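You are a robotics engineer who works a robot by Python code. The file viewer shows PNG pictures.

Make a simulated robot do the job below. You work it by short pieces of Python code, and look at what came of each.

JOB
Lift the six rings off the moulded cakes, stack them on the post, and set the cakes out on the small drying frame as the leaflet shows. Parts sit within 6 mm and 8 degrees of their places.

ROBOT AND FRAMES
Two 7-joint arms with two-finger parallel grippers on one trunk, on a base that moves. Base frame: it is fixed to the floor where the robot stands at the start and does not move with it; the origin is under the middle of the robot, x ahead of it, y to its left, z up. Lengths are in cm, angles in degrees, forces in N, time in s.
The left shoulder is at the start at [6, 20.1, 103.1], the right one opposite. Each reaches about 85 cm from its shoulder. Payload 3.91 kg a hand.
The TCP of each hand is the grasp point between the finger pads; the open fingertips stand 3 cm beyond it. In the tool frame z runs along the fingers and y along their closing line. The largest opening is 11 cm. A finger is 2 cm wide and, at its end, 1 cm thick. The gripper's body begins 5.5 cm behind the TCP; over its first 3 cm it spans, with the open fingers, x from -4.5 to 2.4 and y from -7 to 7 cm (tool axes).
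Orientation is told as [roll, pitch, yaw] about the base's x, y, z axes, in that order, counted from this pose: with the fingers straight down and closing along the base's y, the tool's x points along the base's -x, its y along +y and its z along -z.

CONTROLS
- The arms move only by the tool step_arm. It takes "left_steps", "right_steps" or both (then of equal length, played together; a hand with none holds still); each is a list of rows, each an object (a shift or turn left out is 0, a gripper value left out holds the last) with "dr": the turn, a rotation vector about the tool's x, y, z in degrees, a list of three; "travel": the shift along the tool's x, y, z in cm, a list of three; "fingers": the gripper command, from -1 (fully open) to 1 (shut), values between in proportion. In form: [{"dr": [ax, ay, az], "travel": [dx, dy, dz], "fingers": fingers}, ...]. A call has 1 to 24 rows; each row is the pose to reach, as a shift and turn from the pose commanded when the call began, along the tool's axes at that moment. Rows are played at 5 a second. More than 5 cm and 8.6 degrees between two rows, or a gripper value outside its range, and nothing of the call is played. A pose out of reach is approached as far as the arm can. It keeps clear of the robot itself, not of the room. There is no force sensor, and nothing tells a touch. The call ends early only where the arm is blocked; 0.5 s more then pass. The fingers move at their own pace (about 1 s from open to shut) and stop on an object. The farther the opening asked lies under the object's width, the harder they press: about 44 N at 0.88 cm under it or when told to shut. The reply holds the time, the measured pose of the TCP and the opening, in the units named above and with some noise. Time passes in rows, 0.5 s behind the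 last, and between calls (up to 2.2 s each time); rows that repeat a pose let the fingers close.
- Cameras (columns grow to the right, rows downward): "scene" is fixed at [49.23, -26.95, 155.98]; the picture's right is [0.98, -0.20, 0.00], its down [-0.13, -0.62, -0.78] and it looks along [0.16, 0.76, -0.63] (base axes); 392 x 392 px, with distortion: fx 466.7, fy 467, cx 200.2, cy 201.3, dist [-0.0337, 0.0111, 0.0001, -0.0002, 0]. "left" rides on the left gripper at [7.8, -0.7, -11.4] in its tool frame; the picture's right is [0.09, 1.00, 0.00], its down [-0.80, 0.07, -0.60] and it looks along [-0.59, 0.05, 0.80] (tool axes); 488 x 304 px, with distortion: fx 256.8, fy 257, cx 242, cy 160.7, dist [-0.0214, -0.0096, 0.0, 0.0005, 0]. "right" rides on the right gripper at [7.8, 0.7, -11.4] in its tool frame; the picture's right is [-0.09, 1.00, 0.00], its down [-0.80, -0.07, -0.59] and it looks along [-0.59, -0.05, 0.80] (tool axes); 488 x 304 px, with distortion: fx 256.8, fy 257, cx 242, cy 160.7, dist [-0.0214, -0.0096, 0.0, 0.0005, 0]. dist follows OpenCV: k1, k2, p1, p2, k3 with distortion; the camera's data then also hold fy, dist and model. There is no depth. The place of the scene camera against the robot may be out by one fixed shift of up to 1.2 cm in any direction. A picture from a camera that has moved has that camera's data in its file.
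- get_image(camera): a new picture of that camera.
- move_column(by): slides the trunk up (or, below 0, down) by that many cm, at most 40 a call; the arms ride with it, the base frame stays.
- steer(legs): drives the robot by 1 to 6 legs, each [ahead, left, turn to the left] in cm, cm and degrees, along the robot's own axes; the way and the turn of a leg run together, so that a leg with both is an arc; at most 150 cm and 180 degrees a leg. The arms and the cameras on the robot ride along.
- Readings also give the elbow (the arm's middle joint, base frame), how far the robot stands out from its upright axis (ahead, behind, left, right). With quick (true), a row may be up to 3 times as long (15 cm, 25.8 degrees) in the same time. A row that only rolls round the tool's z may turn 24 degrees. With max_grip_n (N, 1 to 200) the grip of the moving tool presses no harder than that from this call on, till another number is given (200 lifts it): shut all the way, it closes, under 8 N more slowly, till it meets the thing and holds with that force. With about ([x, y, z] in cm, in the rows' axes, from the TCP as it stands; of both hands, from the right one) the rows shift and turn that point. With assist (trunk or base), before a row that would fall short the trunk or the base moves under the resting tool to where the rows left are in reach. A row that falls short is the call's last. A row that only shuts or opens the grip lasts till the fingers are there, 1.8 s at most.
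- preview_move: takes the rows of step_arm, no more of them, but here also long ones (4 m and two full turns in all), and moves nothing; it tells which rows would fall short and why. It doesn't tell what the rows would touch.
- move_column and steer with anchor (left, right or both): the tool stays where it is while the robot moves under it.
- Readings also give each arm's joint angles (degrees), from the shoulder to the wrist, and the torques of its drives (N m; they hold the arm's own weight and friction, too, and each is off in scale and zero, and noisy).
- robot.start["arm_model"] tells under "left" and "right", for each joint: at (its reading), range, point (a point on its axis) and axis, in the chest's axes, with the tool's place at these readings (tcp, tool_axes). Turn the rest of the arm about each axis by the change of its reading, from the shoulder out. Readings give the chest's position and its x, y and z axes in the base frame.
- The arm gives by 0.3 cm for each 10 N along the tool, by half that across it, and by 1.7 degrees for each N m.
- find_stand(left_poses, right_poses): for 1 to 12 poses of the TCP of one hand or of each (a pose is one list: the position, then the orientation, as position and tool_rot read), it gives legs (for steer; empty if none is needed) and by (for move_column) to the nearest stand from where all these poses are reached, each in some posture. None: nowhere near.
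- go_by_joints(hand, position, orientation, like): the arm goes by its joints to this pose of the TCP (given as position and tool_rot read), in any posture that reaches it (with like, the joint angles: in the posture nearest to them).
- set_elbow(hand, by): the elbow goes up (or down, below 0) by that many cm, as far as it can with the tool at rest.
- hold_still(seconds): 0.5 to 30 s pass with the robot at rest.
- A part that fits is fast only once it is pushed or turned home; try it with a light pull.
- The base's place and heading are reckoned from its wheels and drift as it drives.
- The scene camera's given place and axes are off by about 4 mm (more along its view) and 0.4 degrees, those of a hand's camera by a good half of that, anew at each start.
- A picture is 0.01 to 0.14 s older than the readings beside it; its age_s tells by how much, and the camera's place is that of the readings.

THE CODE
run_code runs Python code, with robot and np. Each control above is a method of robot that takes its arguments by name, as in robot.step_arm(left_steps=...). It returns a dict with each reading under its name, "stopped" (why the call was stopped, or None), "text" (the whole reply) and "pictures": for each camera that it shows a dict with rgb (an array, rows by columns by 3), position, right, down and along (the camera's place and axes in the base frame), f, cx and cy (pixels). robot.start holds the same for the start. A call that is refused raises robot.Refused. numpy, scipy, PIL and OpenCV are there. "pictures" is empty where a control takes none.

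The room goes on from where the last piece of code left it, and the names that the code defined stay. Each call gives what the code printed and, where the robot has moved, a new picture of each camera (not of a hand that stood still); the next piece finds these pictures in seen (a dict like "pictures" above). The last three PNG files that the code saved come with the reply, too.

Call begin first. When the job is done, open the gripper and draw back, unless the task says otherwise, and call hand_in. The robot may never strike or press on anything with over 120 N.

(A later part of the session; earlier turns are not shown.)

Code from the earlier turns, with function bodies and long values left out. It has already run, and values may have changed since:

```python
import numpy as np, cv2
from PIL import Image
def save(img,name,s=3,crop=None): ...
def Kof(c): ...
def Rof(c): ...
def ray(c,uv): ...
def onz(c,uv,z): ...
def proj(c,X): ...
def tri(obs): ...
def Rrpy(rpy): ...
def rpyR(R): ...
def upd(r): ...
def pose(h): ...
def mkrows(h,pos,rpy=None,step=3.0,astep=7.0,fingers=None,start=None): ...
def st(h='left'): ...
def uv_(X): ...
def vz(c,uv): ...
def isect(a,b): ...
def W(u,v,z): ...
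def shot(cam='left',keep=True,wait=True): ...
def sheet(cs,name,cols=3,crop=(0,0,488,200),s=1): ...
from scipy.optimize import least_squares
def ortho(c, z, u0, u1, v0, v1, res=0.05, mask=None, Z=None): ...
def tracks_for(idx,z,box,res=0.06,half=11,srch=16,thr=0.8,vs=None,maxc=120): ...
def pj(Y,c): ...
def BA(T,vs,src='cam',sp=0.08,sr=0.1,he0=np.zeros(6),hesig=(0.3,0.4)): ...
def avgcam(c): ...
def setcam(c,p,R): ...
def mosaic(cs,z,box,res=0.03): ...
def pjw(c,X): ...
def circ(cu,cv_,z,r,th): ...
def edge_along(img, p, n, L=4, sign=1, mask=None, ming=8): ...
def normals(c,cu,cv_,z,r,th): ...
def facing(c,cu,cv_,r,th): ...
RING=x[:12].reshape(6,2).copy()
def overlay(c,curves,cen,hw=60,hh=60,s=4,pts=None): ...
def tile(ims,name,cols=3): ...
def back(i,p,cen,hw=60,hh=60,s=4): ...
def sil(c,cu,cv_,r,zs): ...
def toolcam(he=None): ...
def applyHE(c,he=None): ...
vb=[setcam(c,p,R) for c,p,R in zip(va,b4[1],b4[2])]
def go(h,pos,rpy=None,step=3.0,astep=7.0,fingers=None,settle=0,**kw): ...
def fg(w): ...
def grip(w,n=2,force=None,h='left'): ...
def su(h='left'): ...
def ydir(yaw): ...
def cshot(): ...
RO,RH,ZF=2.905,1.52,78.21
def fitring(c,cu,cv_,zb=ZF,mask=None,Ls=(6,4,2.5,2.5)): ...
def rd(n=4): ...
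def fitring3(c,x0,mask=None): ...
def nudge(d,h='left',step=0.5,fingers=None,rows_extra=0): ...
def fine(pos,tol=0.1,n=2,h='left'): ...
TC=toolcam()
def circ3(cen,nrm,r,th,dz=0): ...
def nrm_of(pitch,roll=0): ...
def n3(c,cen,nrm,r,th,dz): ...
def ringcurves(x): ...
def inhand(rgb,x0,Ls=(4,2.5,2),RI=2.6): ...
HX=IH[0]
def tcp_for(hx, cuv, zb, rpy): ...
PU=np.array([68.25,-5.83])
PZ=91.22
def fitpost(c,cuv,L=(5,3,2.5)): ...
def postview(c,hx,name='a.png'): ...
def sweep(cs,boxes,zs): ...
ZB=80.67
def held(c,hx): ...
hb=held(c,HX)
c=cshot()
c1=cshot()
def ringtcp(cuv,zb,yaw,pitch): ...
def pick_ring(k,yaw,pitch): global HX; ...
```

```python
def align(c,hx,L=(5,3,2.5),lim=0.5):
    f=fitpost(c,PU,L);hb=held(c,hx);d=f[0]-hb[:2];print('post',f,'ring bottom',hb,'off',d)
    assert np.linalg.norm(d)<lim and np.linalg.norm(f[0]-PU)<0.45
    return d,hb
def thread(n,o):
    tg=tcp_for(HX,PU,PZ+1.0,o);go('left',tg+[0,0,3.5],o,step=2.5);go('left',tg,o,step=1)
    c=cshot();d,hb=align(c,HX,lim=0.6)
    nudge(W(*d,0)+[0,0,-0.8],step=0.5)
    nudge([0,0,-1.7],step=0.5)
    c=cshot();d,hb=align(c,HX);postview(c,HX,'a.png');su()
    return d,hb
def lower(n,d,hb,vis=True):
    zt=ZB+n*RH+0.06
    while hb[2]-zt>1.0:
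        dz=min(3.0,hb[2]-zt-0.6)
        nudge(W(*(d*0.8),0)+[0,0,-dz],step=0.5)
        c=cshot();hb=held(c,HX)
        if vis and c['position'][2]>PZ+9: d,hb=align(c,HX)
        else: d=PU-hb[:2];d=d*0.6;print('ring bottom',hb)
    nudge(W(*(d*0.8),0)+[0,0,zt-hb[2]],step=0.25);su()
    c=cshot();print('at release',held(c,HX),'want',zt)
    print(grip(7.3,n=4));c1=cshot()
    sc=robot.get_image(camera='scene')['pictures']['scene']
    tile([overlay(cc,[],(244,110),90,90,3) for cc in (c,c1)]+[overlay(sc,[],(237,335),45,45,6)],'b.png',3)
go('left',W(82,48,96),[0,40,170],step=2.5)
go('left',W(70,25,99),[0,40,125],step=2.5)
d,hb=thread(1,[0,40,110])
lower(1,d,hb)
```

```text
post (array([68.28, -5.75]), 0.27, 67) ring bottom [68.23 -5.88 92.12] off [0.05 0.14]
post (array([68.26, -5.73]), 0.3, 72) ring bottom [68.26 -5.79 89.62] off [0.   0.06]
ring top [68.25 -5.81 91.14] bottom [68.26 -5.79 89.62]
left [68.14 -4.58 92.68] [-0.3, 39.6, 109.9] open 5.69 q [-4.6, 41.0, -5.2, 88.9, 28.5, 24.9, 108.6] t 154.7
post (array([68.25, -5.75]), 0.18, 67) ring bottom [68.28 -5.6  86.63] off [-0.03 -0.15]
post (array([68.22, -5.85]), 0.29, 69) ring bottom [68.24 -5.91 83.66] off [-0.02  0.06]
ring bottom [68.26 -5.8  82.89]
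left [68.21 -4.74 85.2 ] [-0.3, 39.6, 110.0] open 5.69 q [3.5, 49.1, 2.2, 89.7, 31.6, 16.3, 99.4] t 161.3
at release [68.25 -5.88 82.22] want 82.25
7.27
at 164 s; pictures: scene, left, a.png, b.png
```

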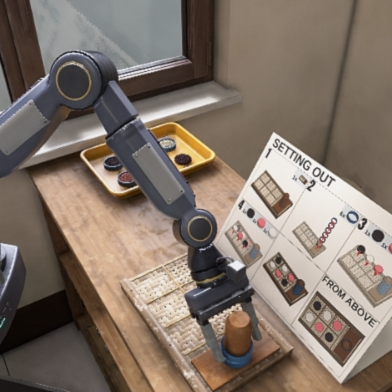

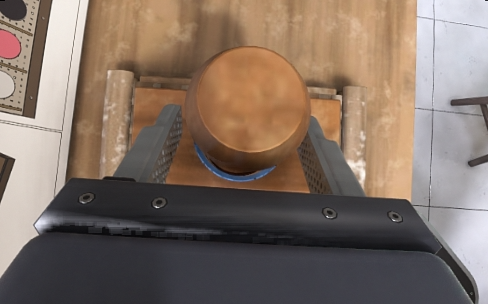

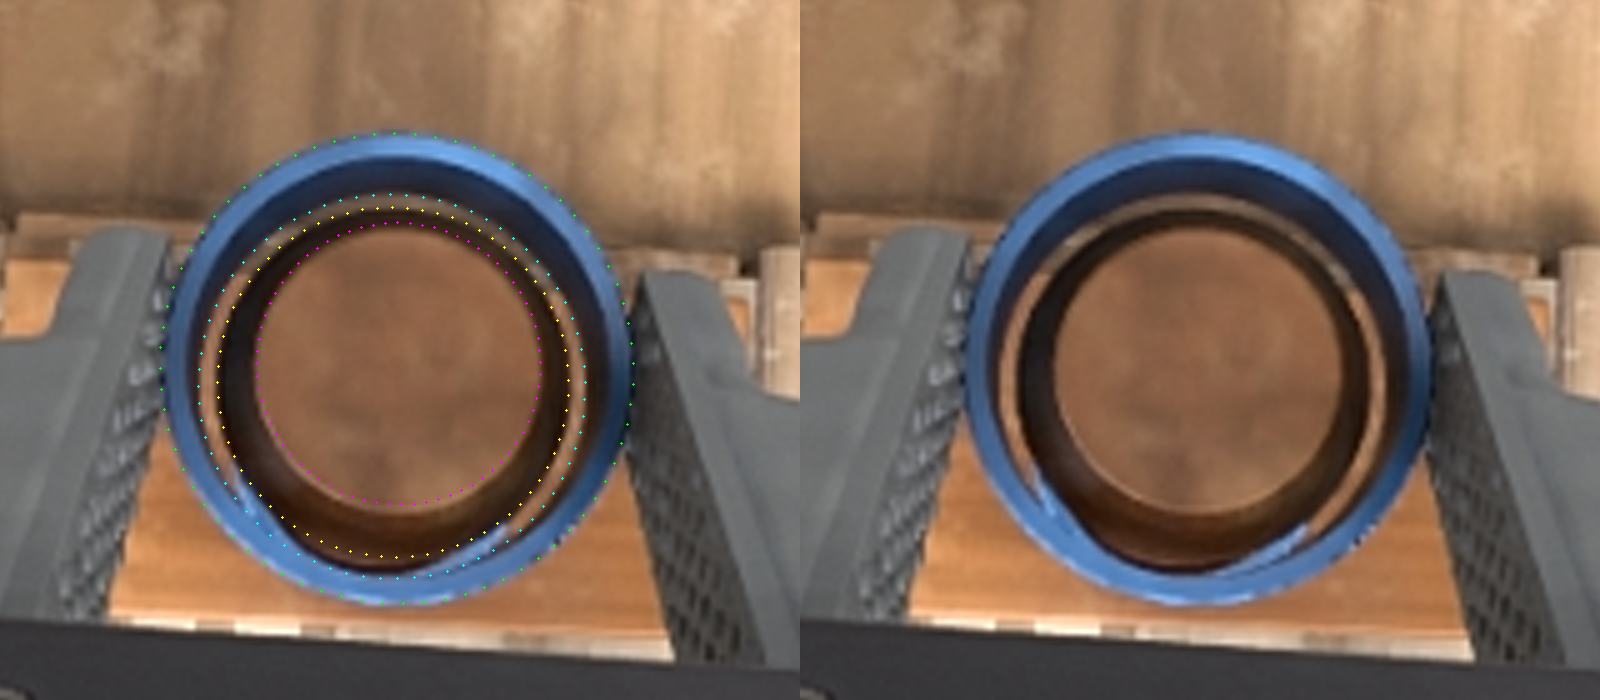

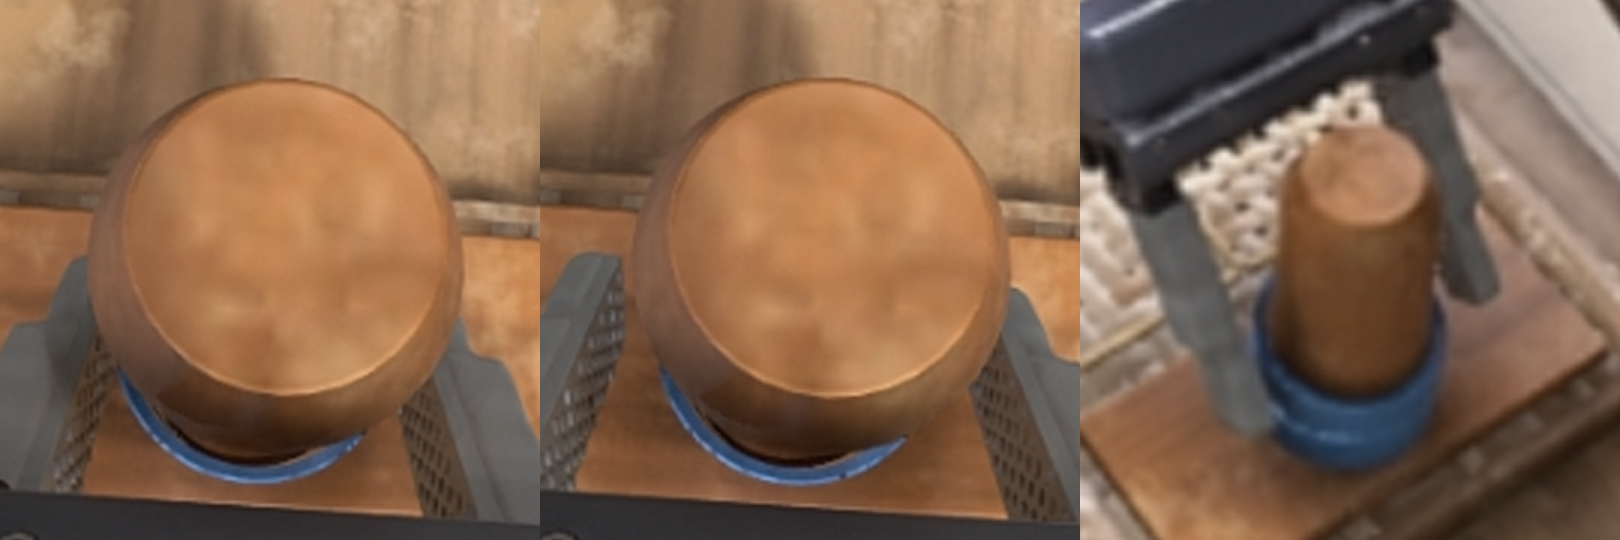

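```python
def ringtcp(cuv,zb,yaw,pitch):
    assert pitch==30
    return W(cuv[0],cuv[1],zb+3.3)+1.0*ydir(yaw)
def leave_post():
    nudge(W(0,0.4,1.5),step=0.75);z=pose('left')[0][2];nudge(W(0,2,max(2,97-z)),step=2)
leave_post()
go('left',W(70,25,99),[0,30,125],step=3)
go('left',W(84,56,96),[0,30,180],step=3)
go('left',ringtcp(RING[5],ZF+9,200,30),[0,30,200],step=3)
pick_ring(5,200,30)
```

```text
seen [93.52 65.46] (array([93.48, 65.56]), 0.09, 72)
seen (array([93.48, 65.61]), 0.06, 72)
last step [ 0.08  0.11 -1.08]
left [92.6  65.54 81.4 ] [-0.1, 30.0, -160.0] open 7.27 q [54.1, 46.0, -34.2, 68.8, 60.2, 34.2, 111.4] t 178.6
opening 5.75
x0 [-0.06 -0.07  1.85 30.    0.    2.6 ] in hand (array([-0.03, -0.01,  1.88, 30.23, -0.07,  2.6 ]), 0.08, 122)
at 186 s; pictures: scene, left, a.png
```

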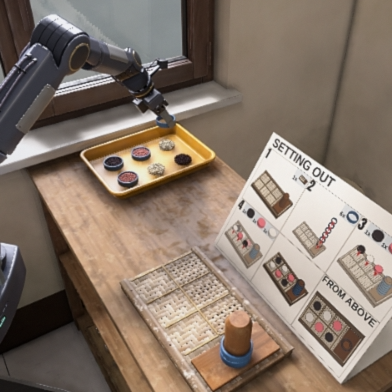

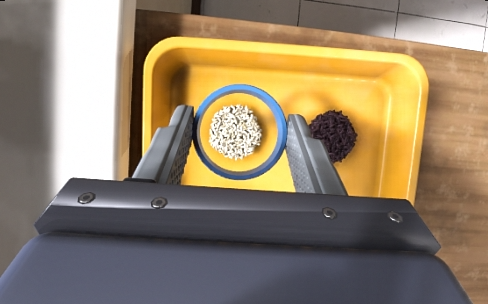

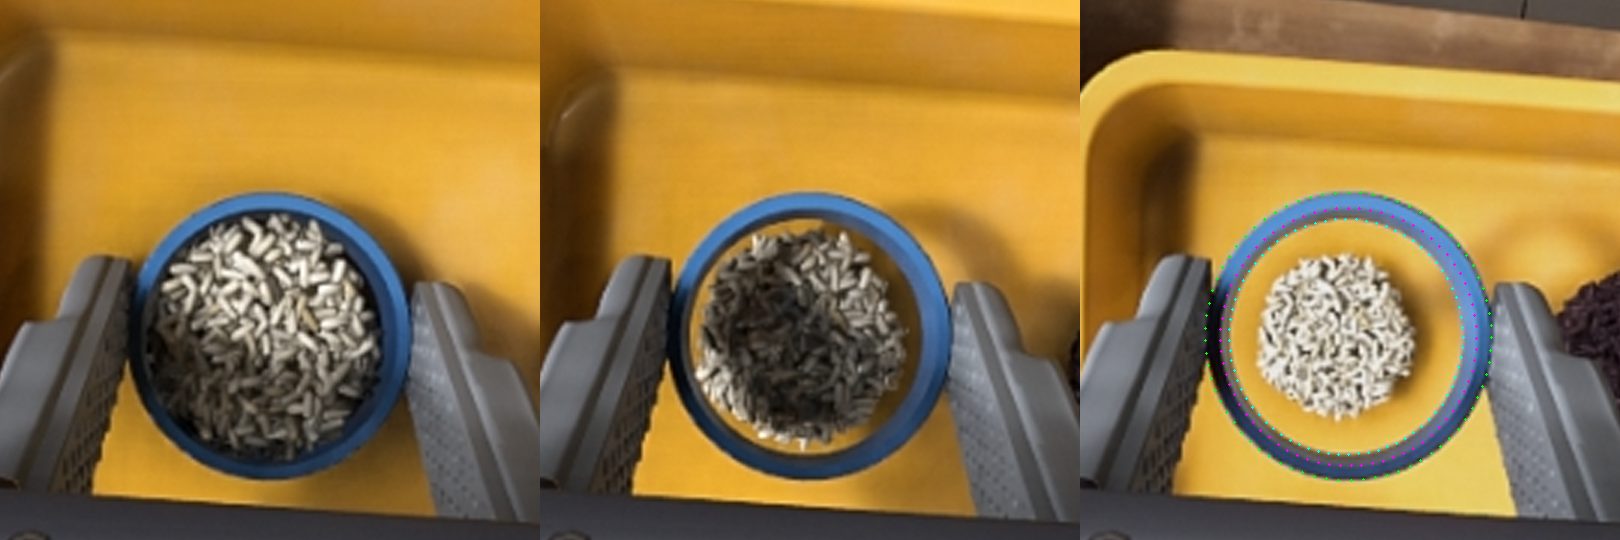

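```python
def to_post():
    go('left',W(82,50,96),[0,30,175],step=2.5)
    go('left',W(70,25,99),[0,30,125],step=2.5)
to_post()
d,hb=thread(2,[0,30,110])
lower(2,d,hb)
```

```text
post (array([68.28, -5.85]), 0.23, 66) ring bottom [68.4  -5.89 92.3 ] off [-0.12  0.04]
post (array([68.24, -5.77]), 0.27, 72) ring bottom [68.26 -5.66 89.76] off [-0.01 -0.11]
ring top [68.26 -5.66 91.28] bottom [68.26 -5.66 89.76]
left [68.16 -4.8  92.89] [0.0, 30.1, 110.1] open 5.75 q [-12.1, 43.1, -12.6, 82.8, 15.9, 34.4, 124.7] t 198.5
post (array([68.31, -5.82]), 0.44, 69) ring bottom [68.15 -5.84 86.71] off [0.16 0.02]
post (array([68.24, -5.69]), 0.39, 63) ring bottom [68.35 -5.73 84.39] off [-0.11  0.04]
left [68.3  -4.99 86.97] [0.0, 30.2, 110.1] open 5.75 q [-8.0, 48.9, -9.7, 84.1, 18.1, 27.2, 120.0] t 203.4
at release [68.25 -5.89 83.84] want 83.77000000000001
7.25
at 206 s; pictures: scene, left, a.png, b.png
```

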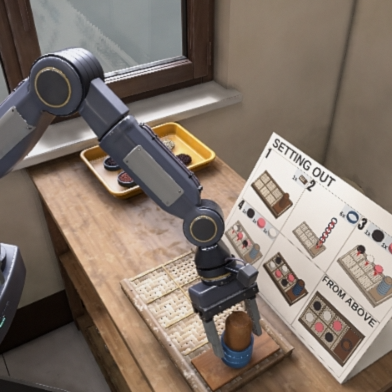

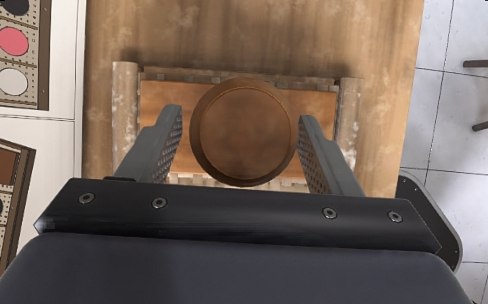

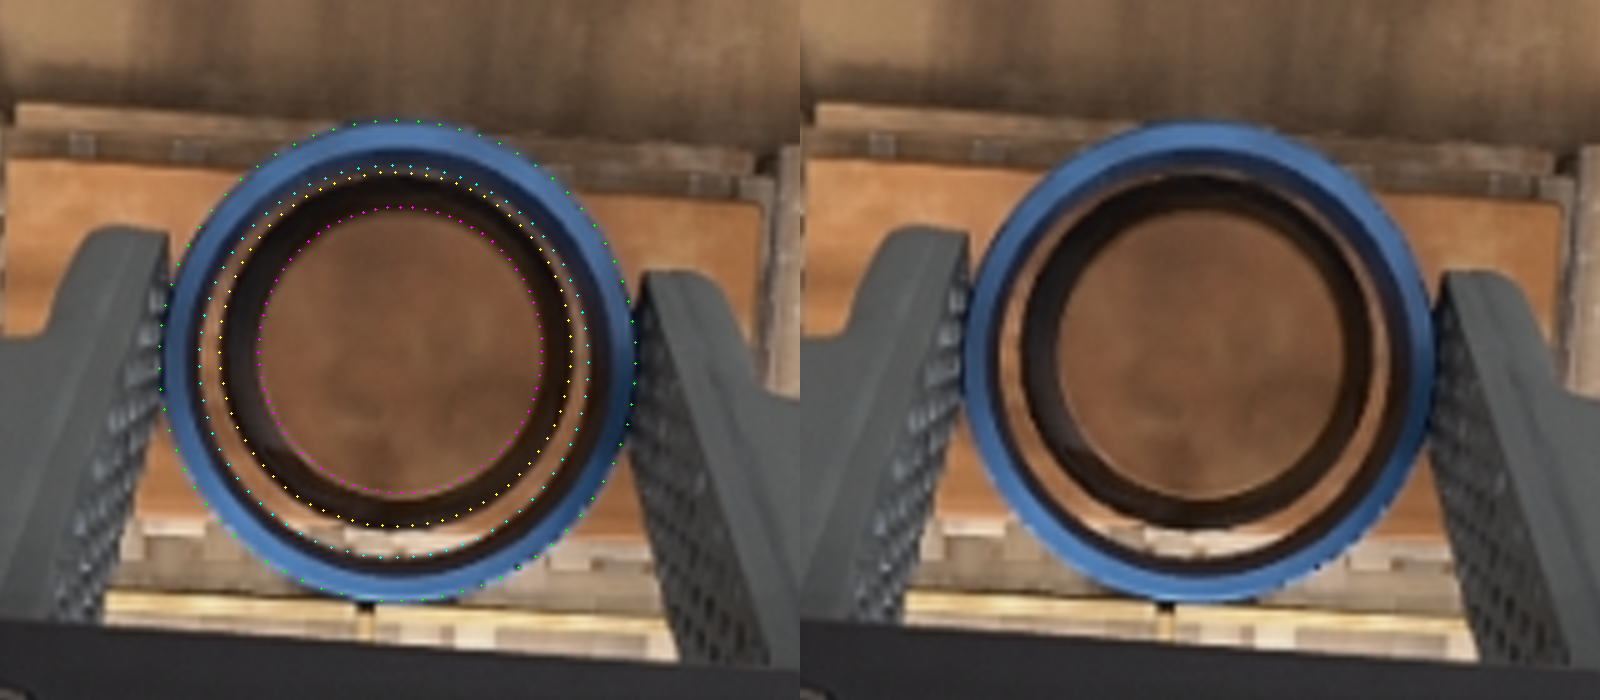

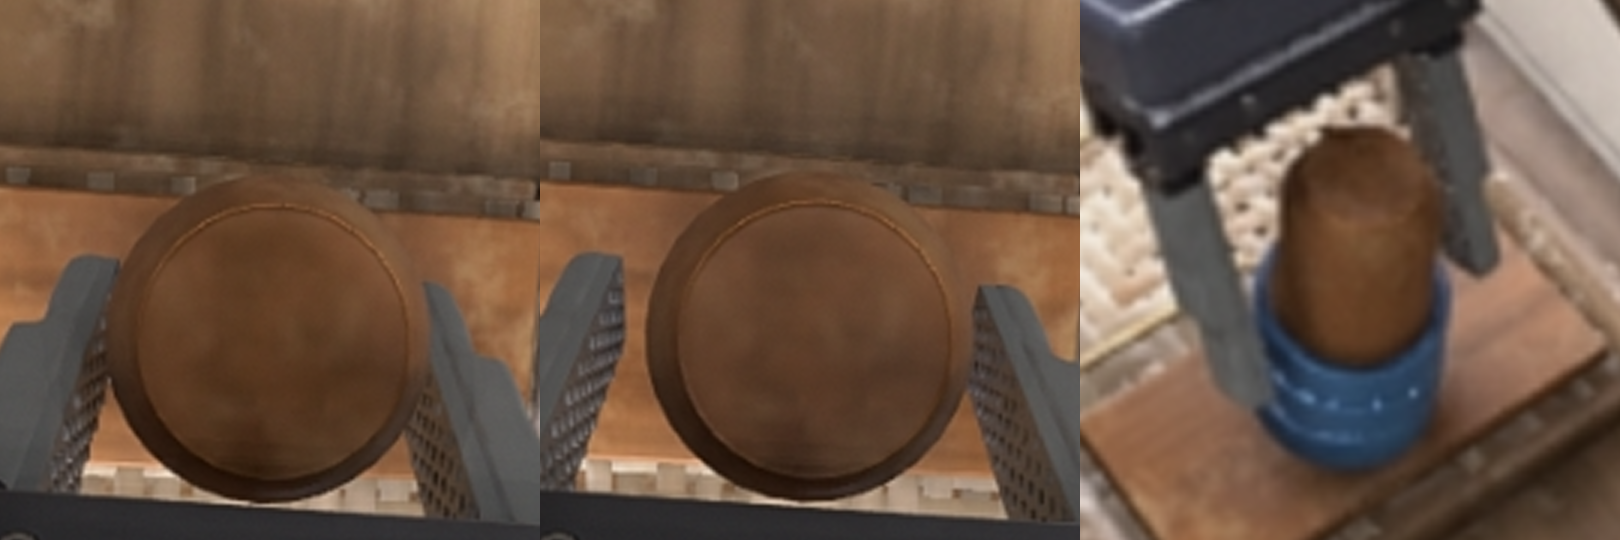

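```python
def to_ring(k,yaw):
    go('left',W(70,25,99),[0,30,125],step=3)
    go('left',W(min(84,RING[k][0]),52,96),[0,30,min(yaw,180)],step=3)
    go('left',ringtcp(RING[k],ZF+9,yaw,30),[0,30,yaw],step=3)
leave_post();to_ring(3,200);pick_ring(3,200,30)
```

```text
seen [84.46 65.28] (array([84.48, 65.37]), 0.1, 72)
seen (array([84.53, 65.43]), 0.11, 72)
last step [ 0.13  0.11 -0.95]
left [83.54 65.41 81.39] [0.0, 29.9, -159.9] open 7.25 q [58.5, 34.7, -27.9, 90.9, 71.8, 27.1, 88.0] t 219.9
opening 5.79
x0 [ 0.02 -0.06  1.91 30.    0.    2.6 ] in hand (array([ 0.05, -0.01,  1.93, 30.01, -0.25,  2.6 ]), 0.12, 121)
at 227 s; pictures: scene, left, a.png
```

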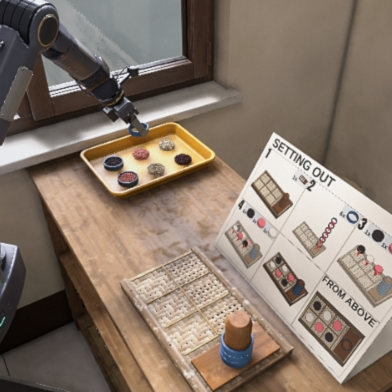

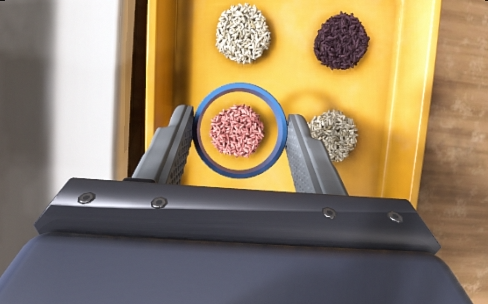

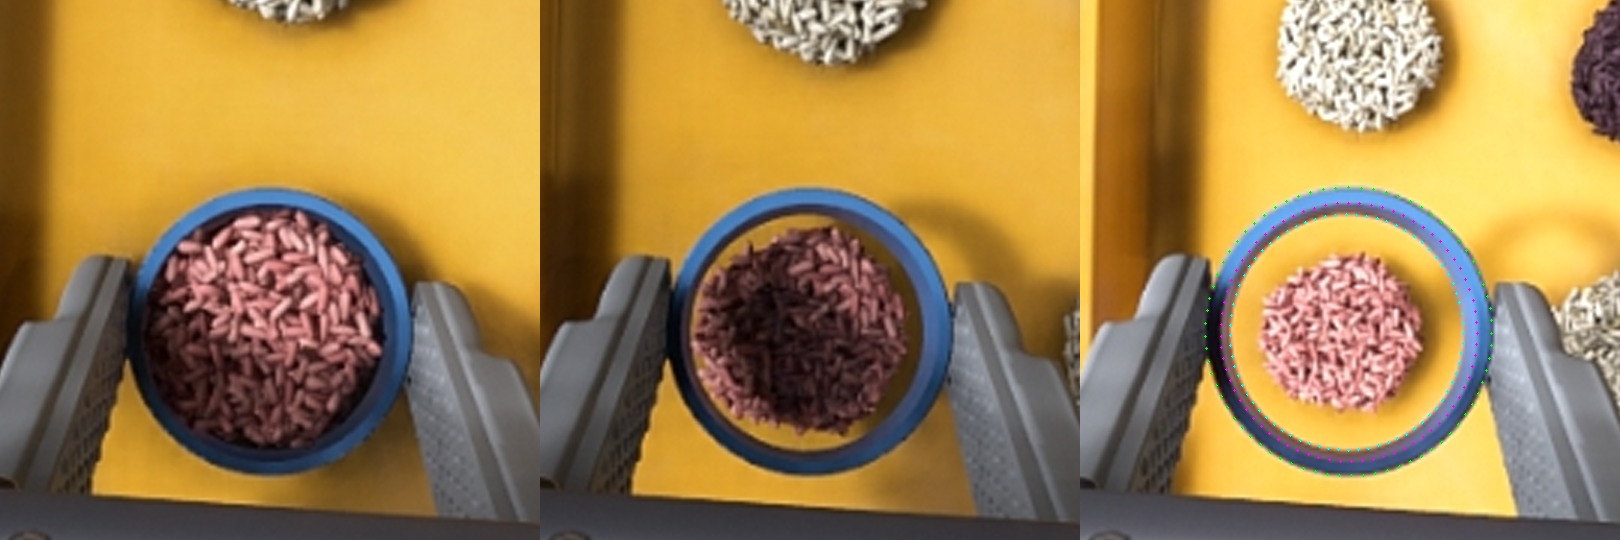

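```python
to_post()
d,hb=thread(3,[0,30,110])
lower(3,d,hb)
```

```text
post (array([68.3 , -5.76]), 0.51, 70) ring bottom [68.18 -5.92 92.12] off [0.13 0.15]
post (array([68.3 , -5.77]), 0.18, 72) ring bottom [68.34 -5.72 89.62] off [-0.04 -0.05]
ring top [68.35 -5.72 91.14] bottom [68.34 -5.72 89.62]
left [68.31 -4.63 92.78] [0.0, 30.0, 110.0] open 5.79 q [-11.2, 43.1, -11.3, 82.7, 14.2, 34.3, 125.8] t 239.8
post (array([68.38, -5.72]), 0.4, 64) ring bottom [68.44 -5.72 86.7 ] off [-0.07 -0.01]
post (array([68.29, -5.79]), 0.49, 58) ring bottom [68.24 -5.74 86.01] off [ 0.05 -0.06]
left [68.36 -4.84 88.74] [-0.2, 30.2, 110.0] open 5.79 q [-8.4, 47.2, -9.4, 83.8, 15.8, 28.8, 122.5] t 244.0
at release [68.39 -5.86 85.58] want 85.29
7.3
at 246 s; pictures: scene, left, a.png, b.png
```

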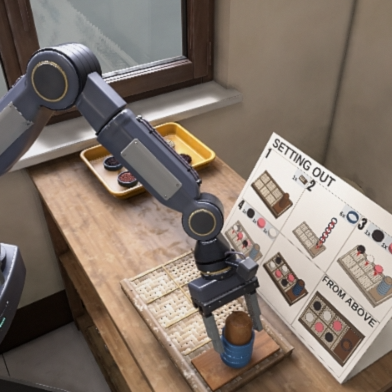

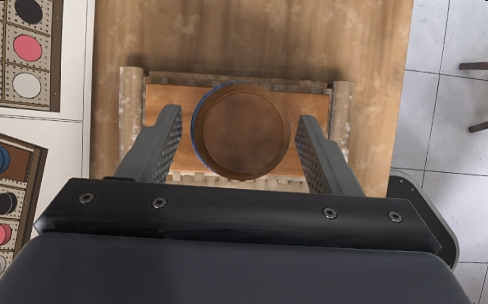

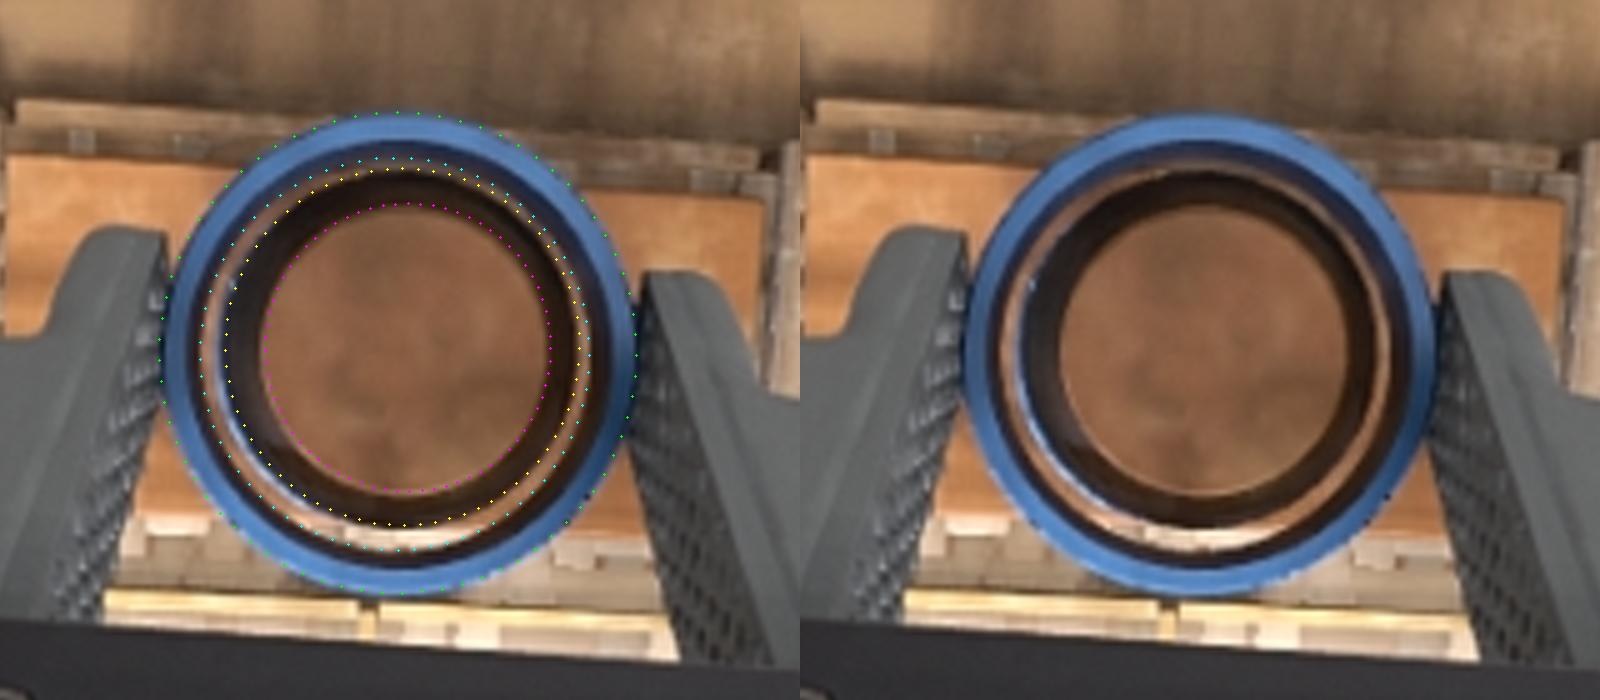

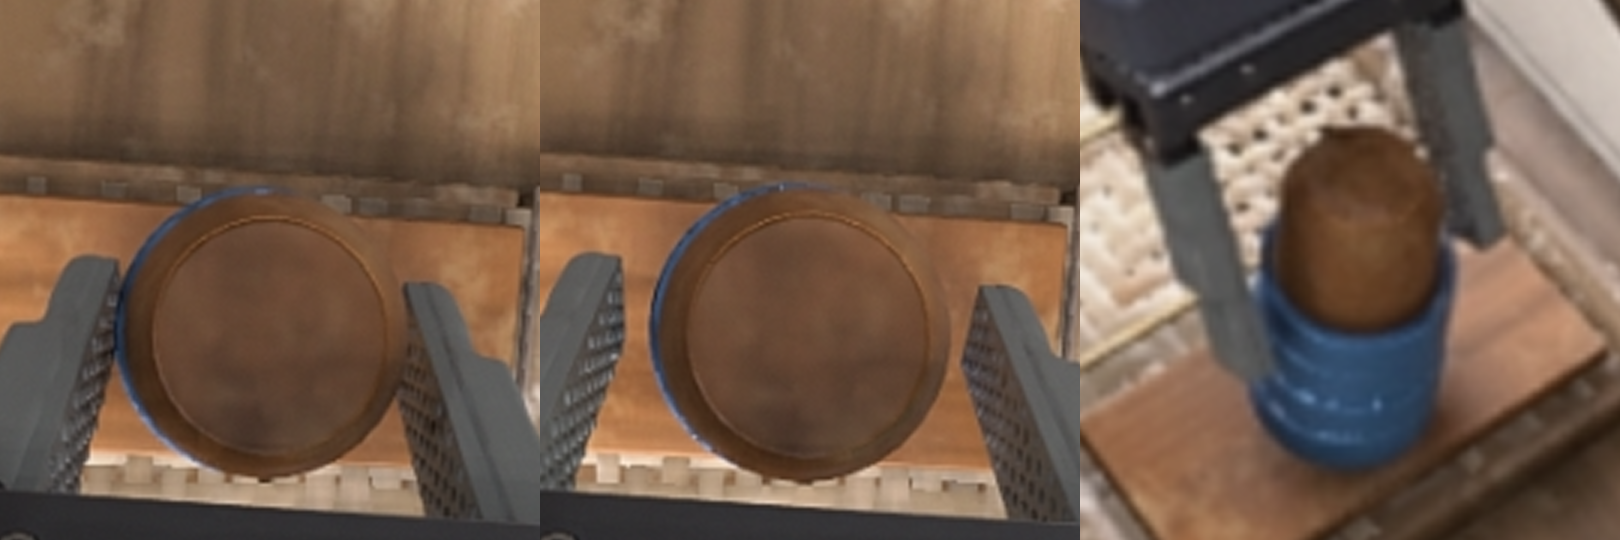

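```python
def lower(n,d,hb,vis=True):
    zt=ZB+n*1.6+0.08
    while hb[2]-zt>1.0:
        dz=min(3.0,hb[2]-zt-0.6)
        nudge(W(*(d*0.8),0)+[0,0,-dz],step=0.5)
        c=cshot();d,hb=align(c,HX)
    nudge(W(*(d*0.8),0)+[0,0,zt-hb[2]],step=0.25);su()
    c=cshot();print('at release',held(c,HX),'want',zt)
    print(grip(7.3,n=4));c1=cshot()
    sc=robot.get_image(camera='scene')['pictures']['scene']
    tile([overlay(cc,[],(244,110),90,90,3) for cc in (c,c1)]+[overlay(sc,[],(237,335),45,45,6)],'b.png',3)
leave_post();to_ring(1,200);pick_ring(1,200,30)
```

```text
seen [75.4  65.12] (array([75.44, 65.18]), 0.1, 72)
seen (array([75.44, 65.19]), 0.07, 71)
last step [-0.05  0.04 -1.13]
left [74.71 65.19 81.58] [-0.1, 29.8, -160.1] open 7.3 q [57.6, 29.1, -35.2, 107.3, 90.1, 31.4, 62.8] t 260.1
opening 5.78
x0 [-0.09  0.06  1.96 30.    0.    2.6 ] in hand (array([-0.04, -0.  ,  1.88, 29.19,  0.01,  2.6 ]), 0.08, 122)
at 268 s; pictures: scene, left, a.png
```

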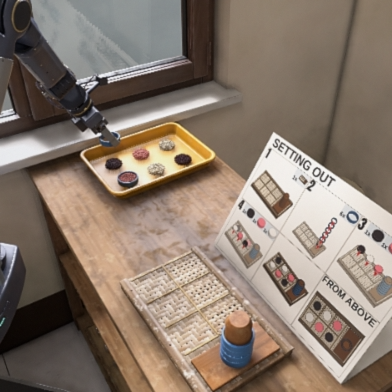

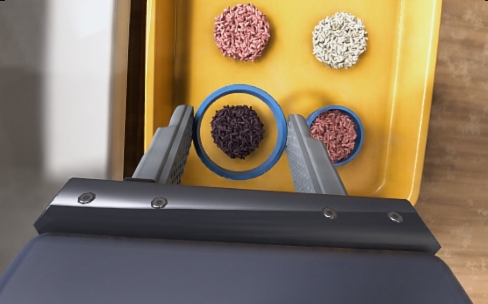

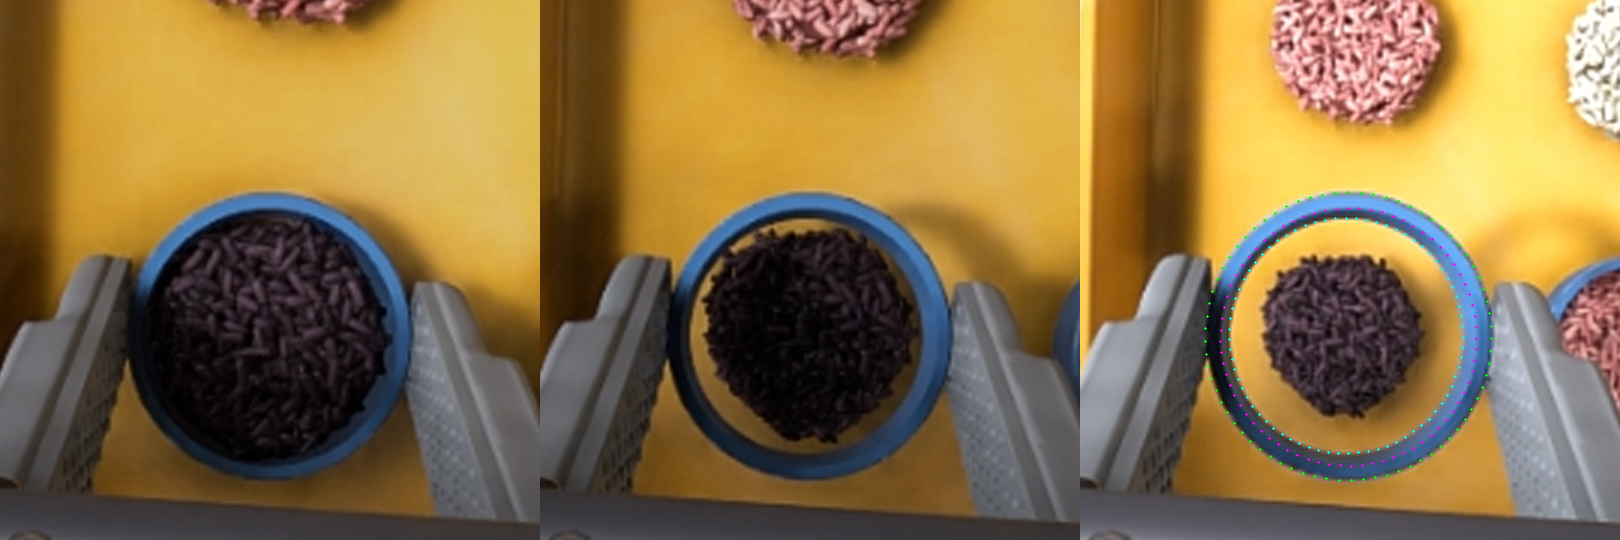

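```python
def to_post():
    go('left',W(76,50,96),[0,30,175],step=2.5)
    go('left',W(70,25,99),[0,30,125],step=2.5)
to_post()
d,hb=thread(4,[0,29.6,110])
lower(4,d,hb)
```

```text
post (array([68.25, -5.76]), 0.49, 65) ring bottom [68.22 -5.81 92.12] off [0.03 0.06]
post (array([68.24, -5.83]), 0.2, 72) ring bottom [68.15 -5.85 89.63] off [0.09 0.02]
ring top [68.15 -5.85 91.15] bottom [68.15 -5.85 89.63]
left [68.14 -4.88 92.86] [-0.1, 29.4, 110.0] open 5.78 q [-11.6, 43.4, -11.2, 82.2, 13.0, 34.8, 127.3] t 280.3
post (array([68.31, -5.8 ]), 0.56, 71) ring bottom [68.4  -5.9  87.85] off [-0.09  0.1 ]
left [68.27 -4.84 90.37] [-0.1, 29.4, 110.0] open 5.78 q [-9.9, 45.5, -10.3, 83.1, 13.9, 31.7, 125.4] t 282.9
at release [68.22 -5.76 87.16] want 87.15
7.27
at 285 s; pictures: scene, left, a.png, b.png
```

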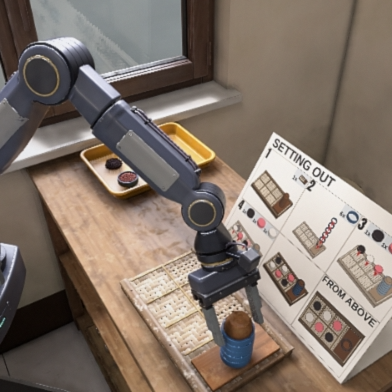

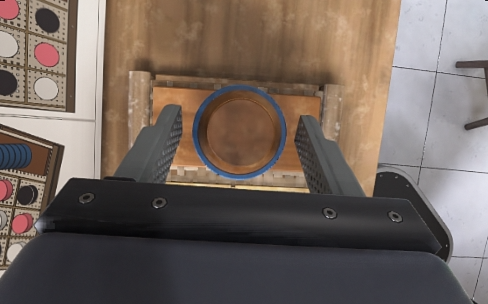

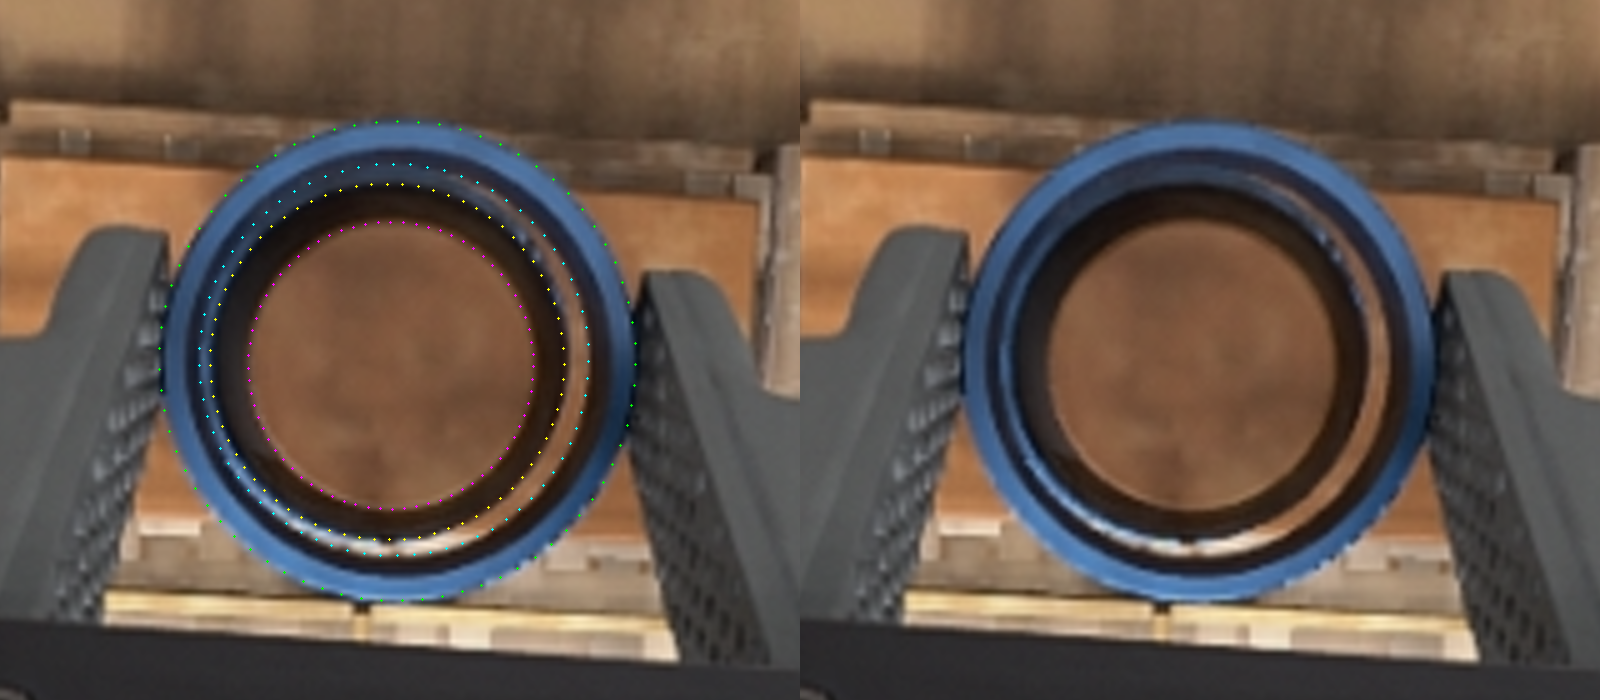

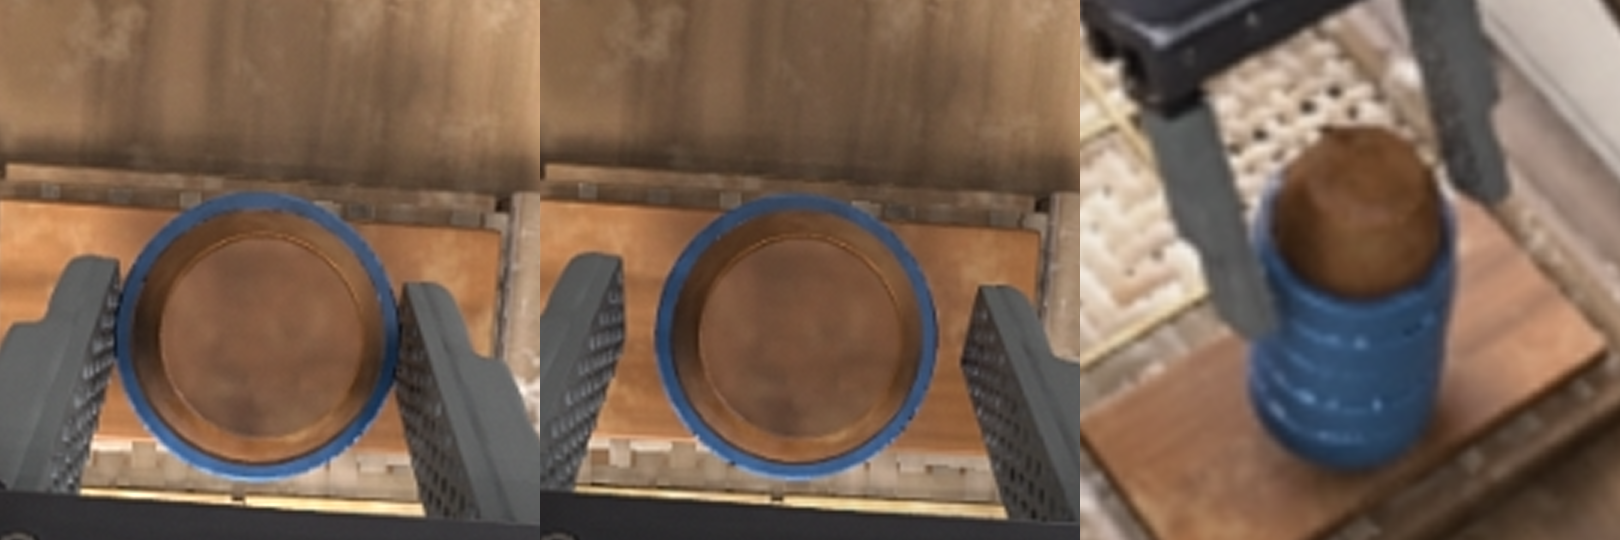

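```python
leave_post();to_ring(0,190);pick_ring(0,190,30)
```

```text
seen [75.58 55.87] (array([75.66, 56.09]), 0.14, 72)
seen (array([75.67, 56.07]), 0.07, 72)
last step [-0.05  0.01 -0.98]
left [74.64 56.14 81.5 ] [0.4, 30.2, -169.6] open 7.27 q [50.5, 25.2, -30.3, 116.1, 97.3, 25.9, 50.3] t 298.1
opening 5.67
x0 [-0.1  -0.07  2.08 30.    0.    2.6 ] in hand (array([-0.04,  0.  ,  2.02, 29.69,  0.1 ,  2.6 ]), 0.06, 122)
at 306 s; pictures: scene, left, a.png
```

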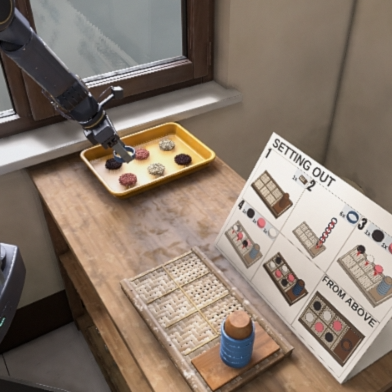

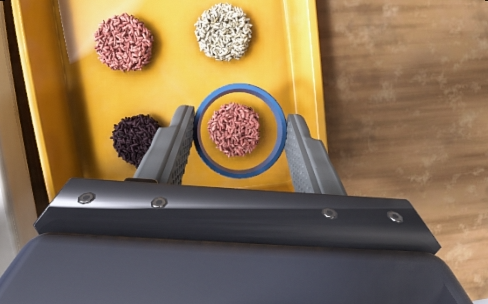

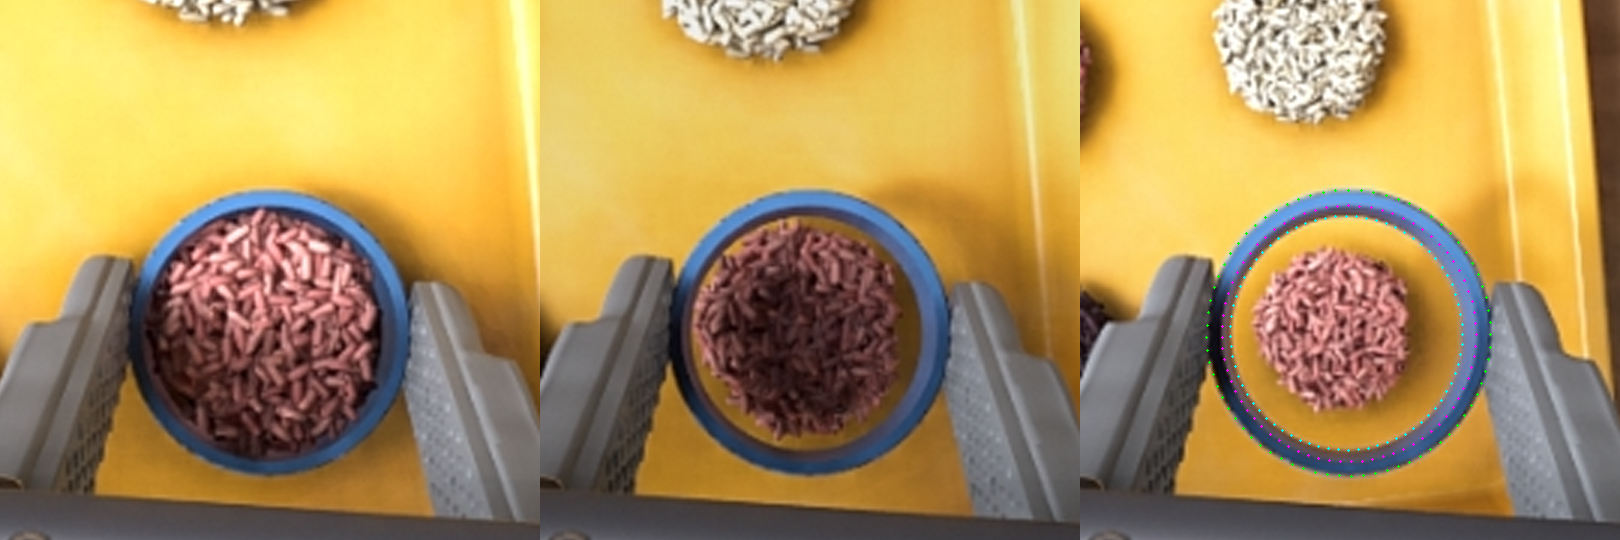

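```python
to_post()
d,hb=thread(5,[0,30,110])
lower(5,d,hb)
```

```text
post (array([68.27, -5.77]), 0.37, 69) ring bottom [68.27 -5.78 92.27] off [-0.01  0.01]
post (array([68.24, -5.87]), 0.24, 72) ring bottom [68.19 -5.97 89.72] off [0.05 0.1 ]
ring top [68.19 -5.96 91.24] bottom [68.19 -5.97 89.72]
left [68.12 -4.96 92.99] [-0.2, 30.1, 109.9] open 5.67 q [-10.7, 42.9, -9.9, 82.7, 12.4, 34.0, 127.3] t 317.2
left [68.34 -4.74 92.07] [-0.2, 30.1, 109.9] open 5.67 q [-9.9, 43.6, -9.5, 83.2, 12.7, 32.9, 126.4] t 318.3
at release [68.33 -5.7  88.79] want 88.75
7.25
at 321 s; pictures: scene, left, a.png, b.png
```

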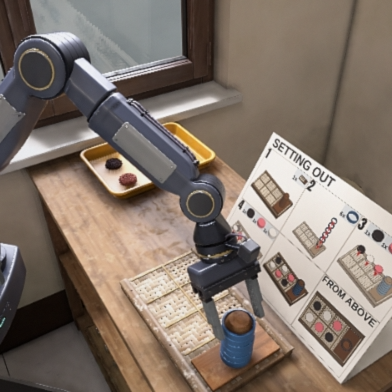

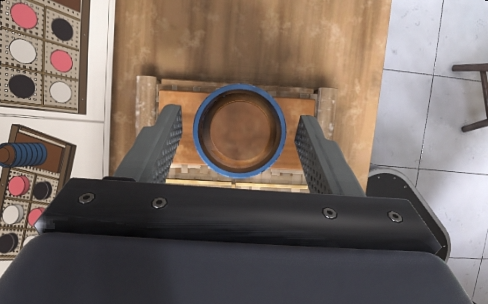

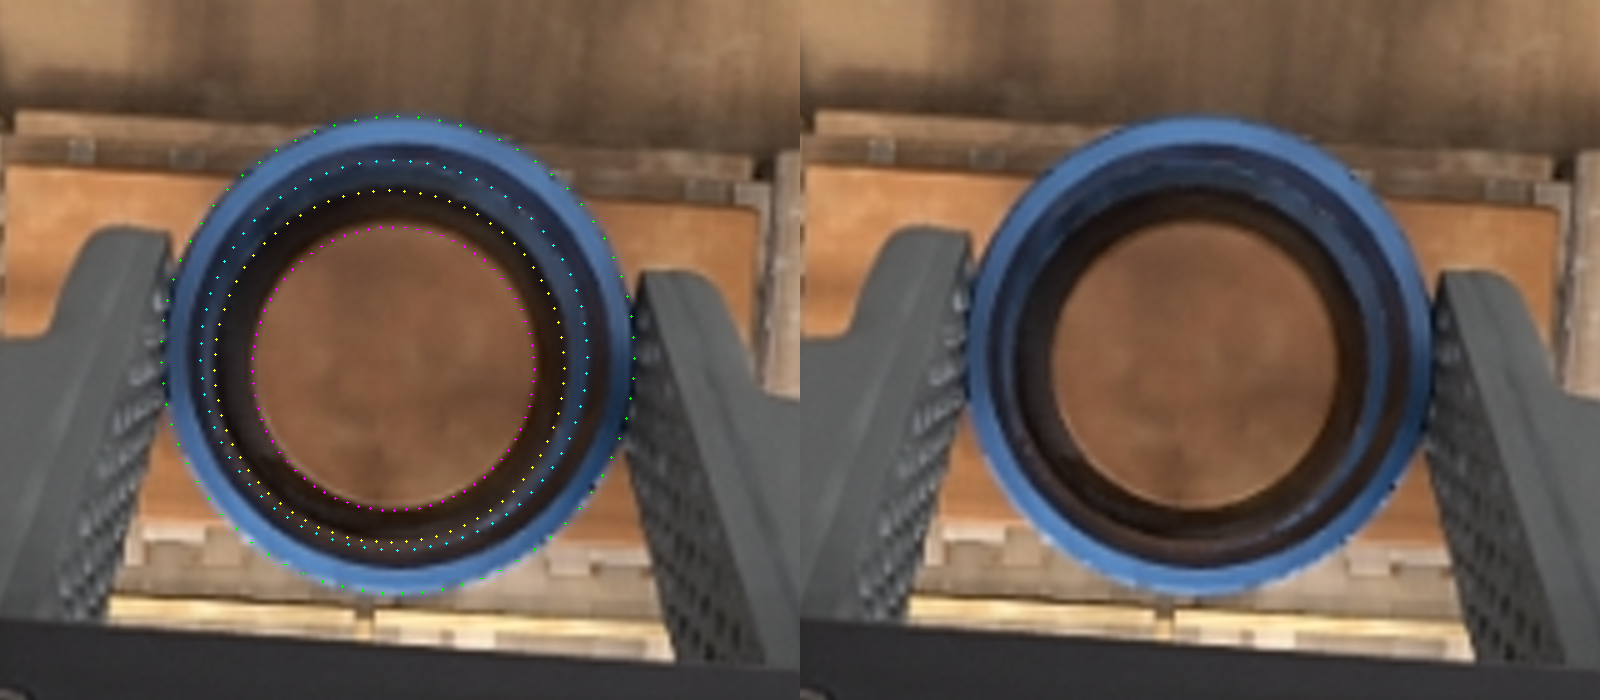

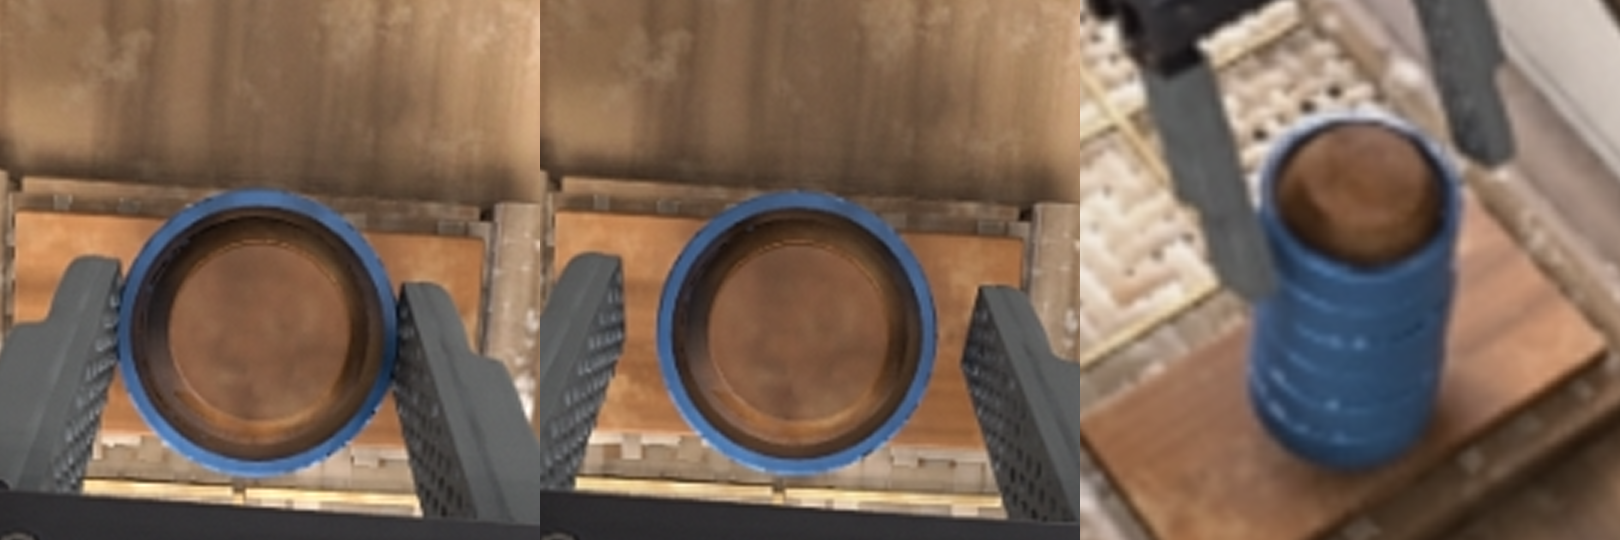

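```python
leave_post()
go('left',W(68,0,102),[0,10,70],fingers=-1)
go('left',W(75,-9,100),[0,-10,20]);cl=cshot()
save(np.rot90(cl['rgb'],2),'a.png',10,(220,145,345,240))
box=(56,79,-2,25);res=0.02
im=mosaic([vb[i] for i in list(range(9))+list(range(16,23))],80.1,box,res=res)
def px2uv(p): return np.array([box[1]-p[1]*res,box[3]-p[0]*res])
def uv2px(q): return (int(round((box[3]-q[1])/res)),int(round((box[1]-q[0])/res)))
f_=im.astype(np.float32);yel=cv2.GaussianBlur(f_[...,1]-f_[...,2],(0,0),2)
LV=[]
for v0 in (21.45,14.05,6.75,-0.55):
    pts=[]
    for u_ in np.arange(61,75.1,0.25):
        x0,y0=uv2px((u_,v0+(68-u_)*-0.025));w=yel[y0,x0-25:x0+26];w=np.clip(w-(w.max()+np.median(w))/2,0,None)
        pts.append(px2uv((x0-25+(w*np.arange(51)).sum()/w.sum(),y0)))
    pts=np.array(pts);s=least_squares(lambda a:a[0]+a[1]*(pts[:,0]-68)-pts[:,1],[v0,0],loss='cauchy',f_scale=0.03);LV.append(s.x);print(s.x*[1,57.3],np.median(abs(s.fun)))
pts=[]
for v_ in np.arange(0,21,0.25):
    x0,y0=uv2px((68.0,v_));w=yel[y0-30:y0+31,x0];w=np.clip(w-(w.max()+np.median(w))/2,0,None);pts.append(px2uv((x0,y0-30+(w*np.arange(61)).sum()/w.sum())))
pts=np.array(pts);s=least_squares(lambda a:a[0]+a[1]*(pts[:,1]-10)-pts[:,0],[68,0],loss='cauchy',f_scale=0.03);LU=s.x;print(LU*[1,57.3])
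for a_ in LV: cv2.line(im,uv2px((58,a_[0]-10*a_[1])),uv2px((78,a_[0]+10*a_[1])),(255,0,0),1)
cv2.line(im,uv2px((LU[0]-12*LU[1],-2)),uv2px((LU[0]+15*LU[1],25)),(255,0,0),1)
Image.fromarray(im).save('b.png')
```

```text
[21.23  1.43] 0.017105279985951682
[14.03  1.42] 0.010369971878557038
[6.8  1.43] 0.012913635292956194
[-0.39  1.46] 0.009537853031862165
[67.86 -1.51]
at 327 s; pictures: scene, left, a.png, b.png
```

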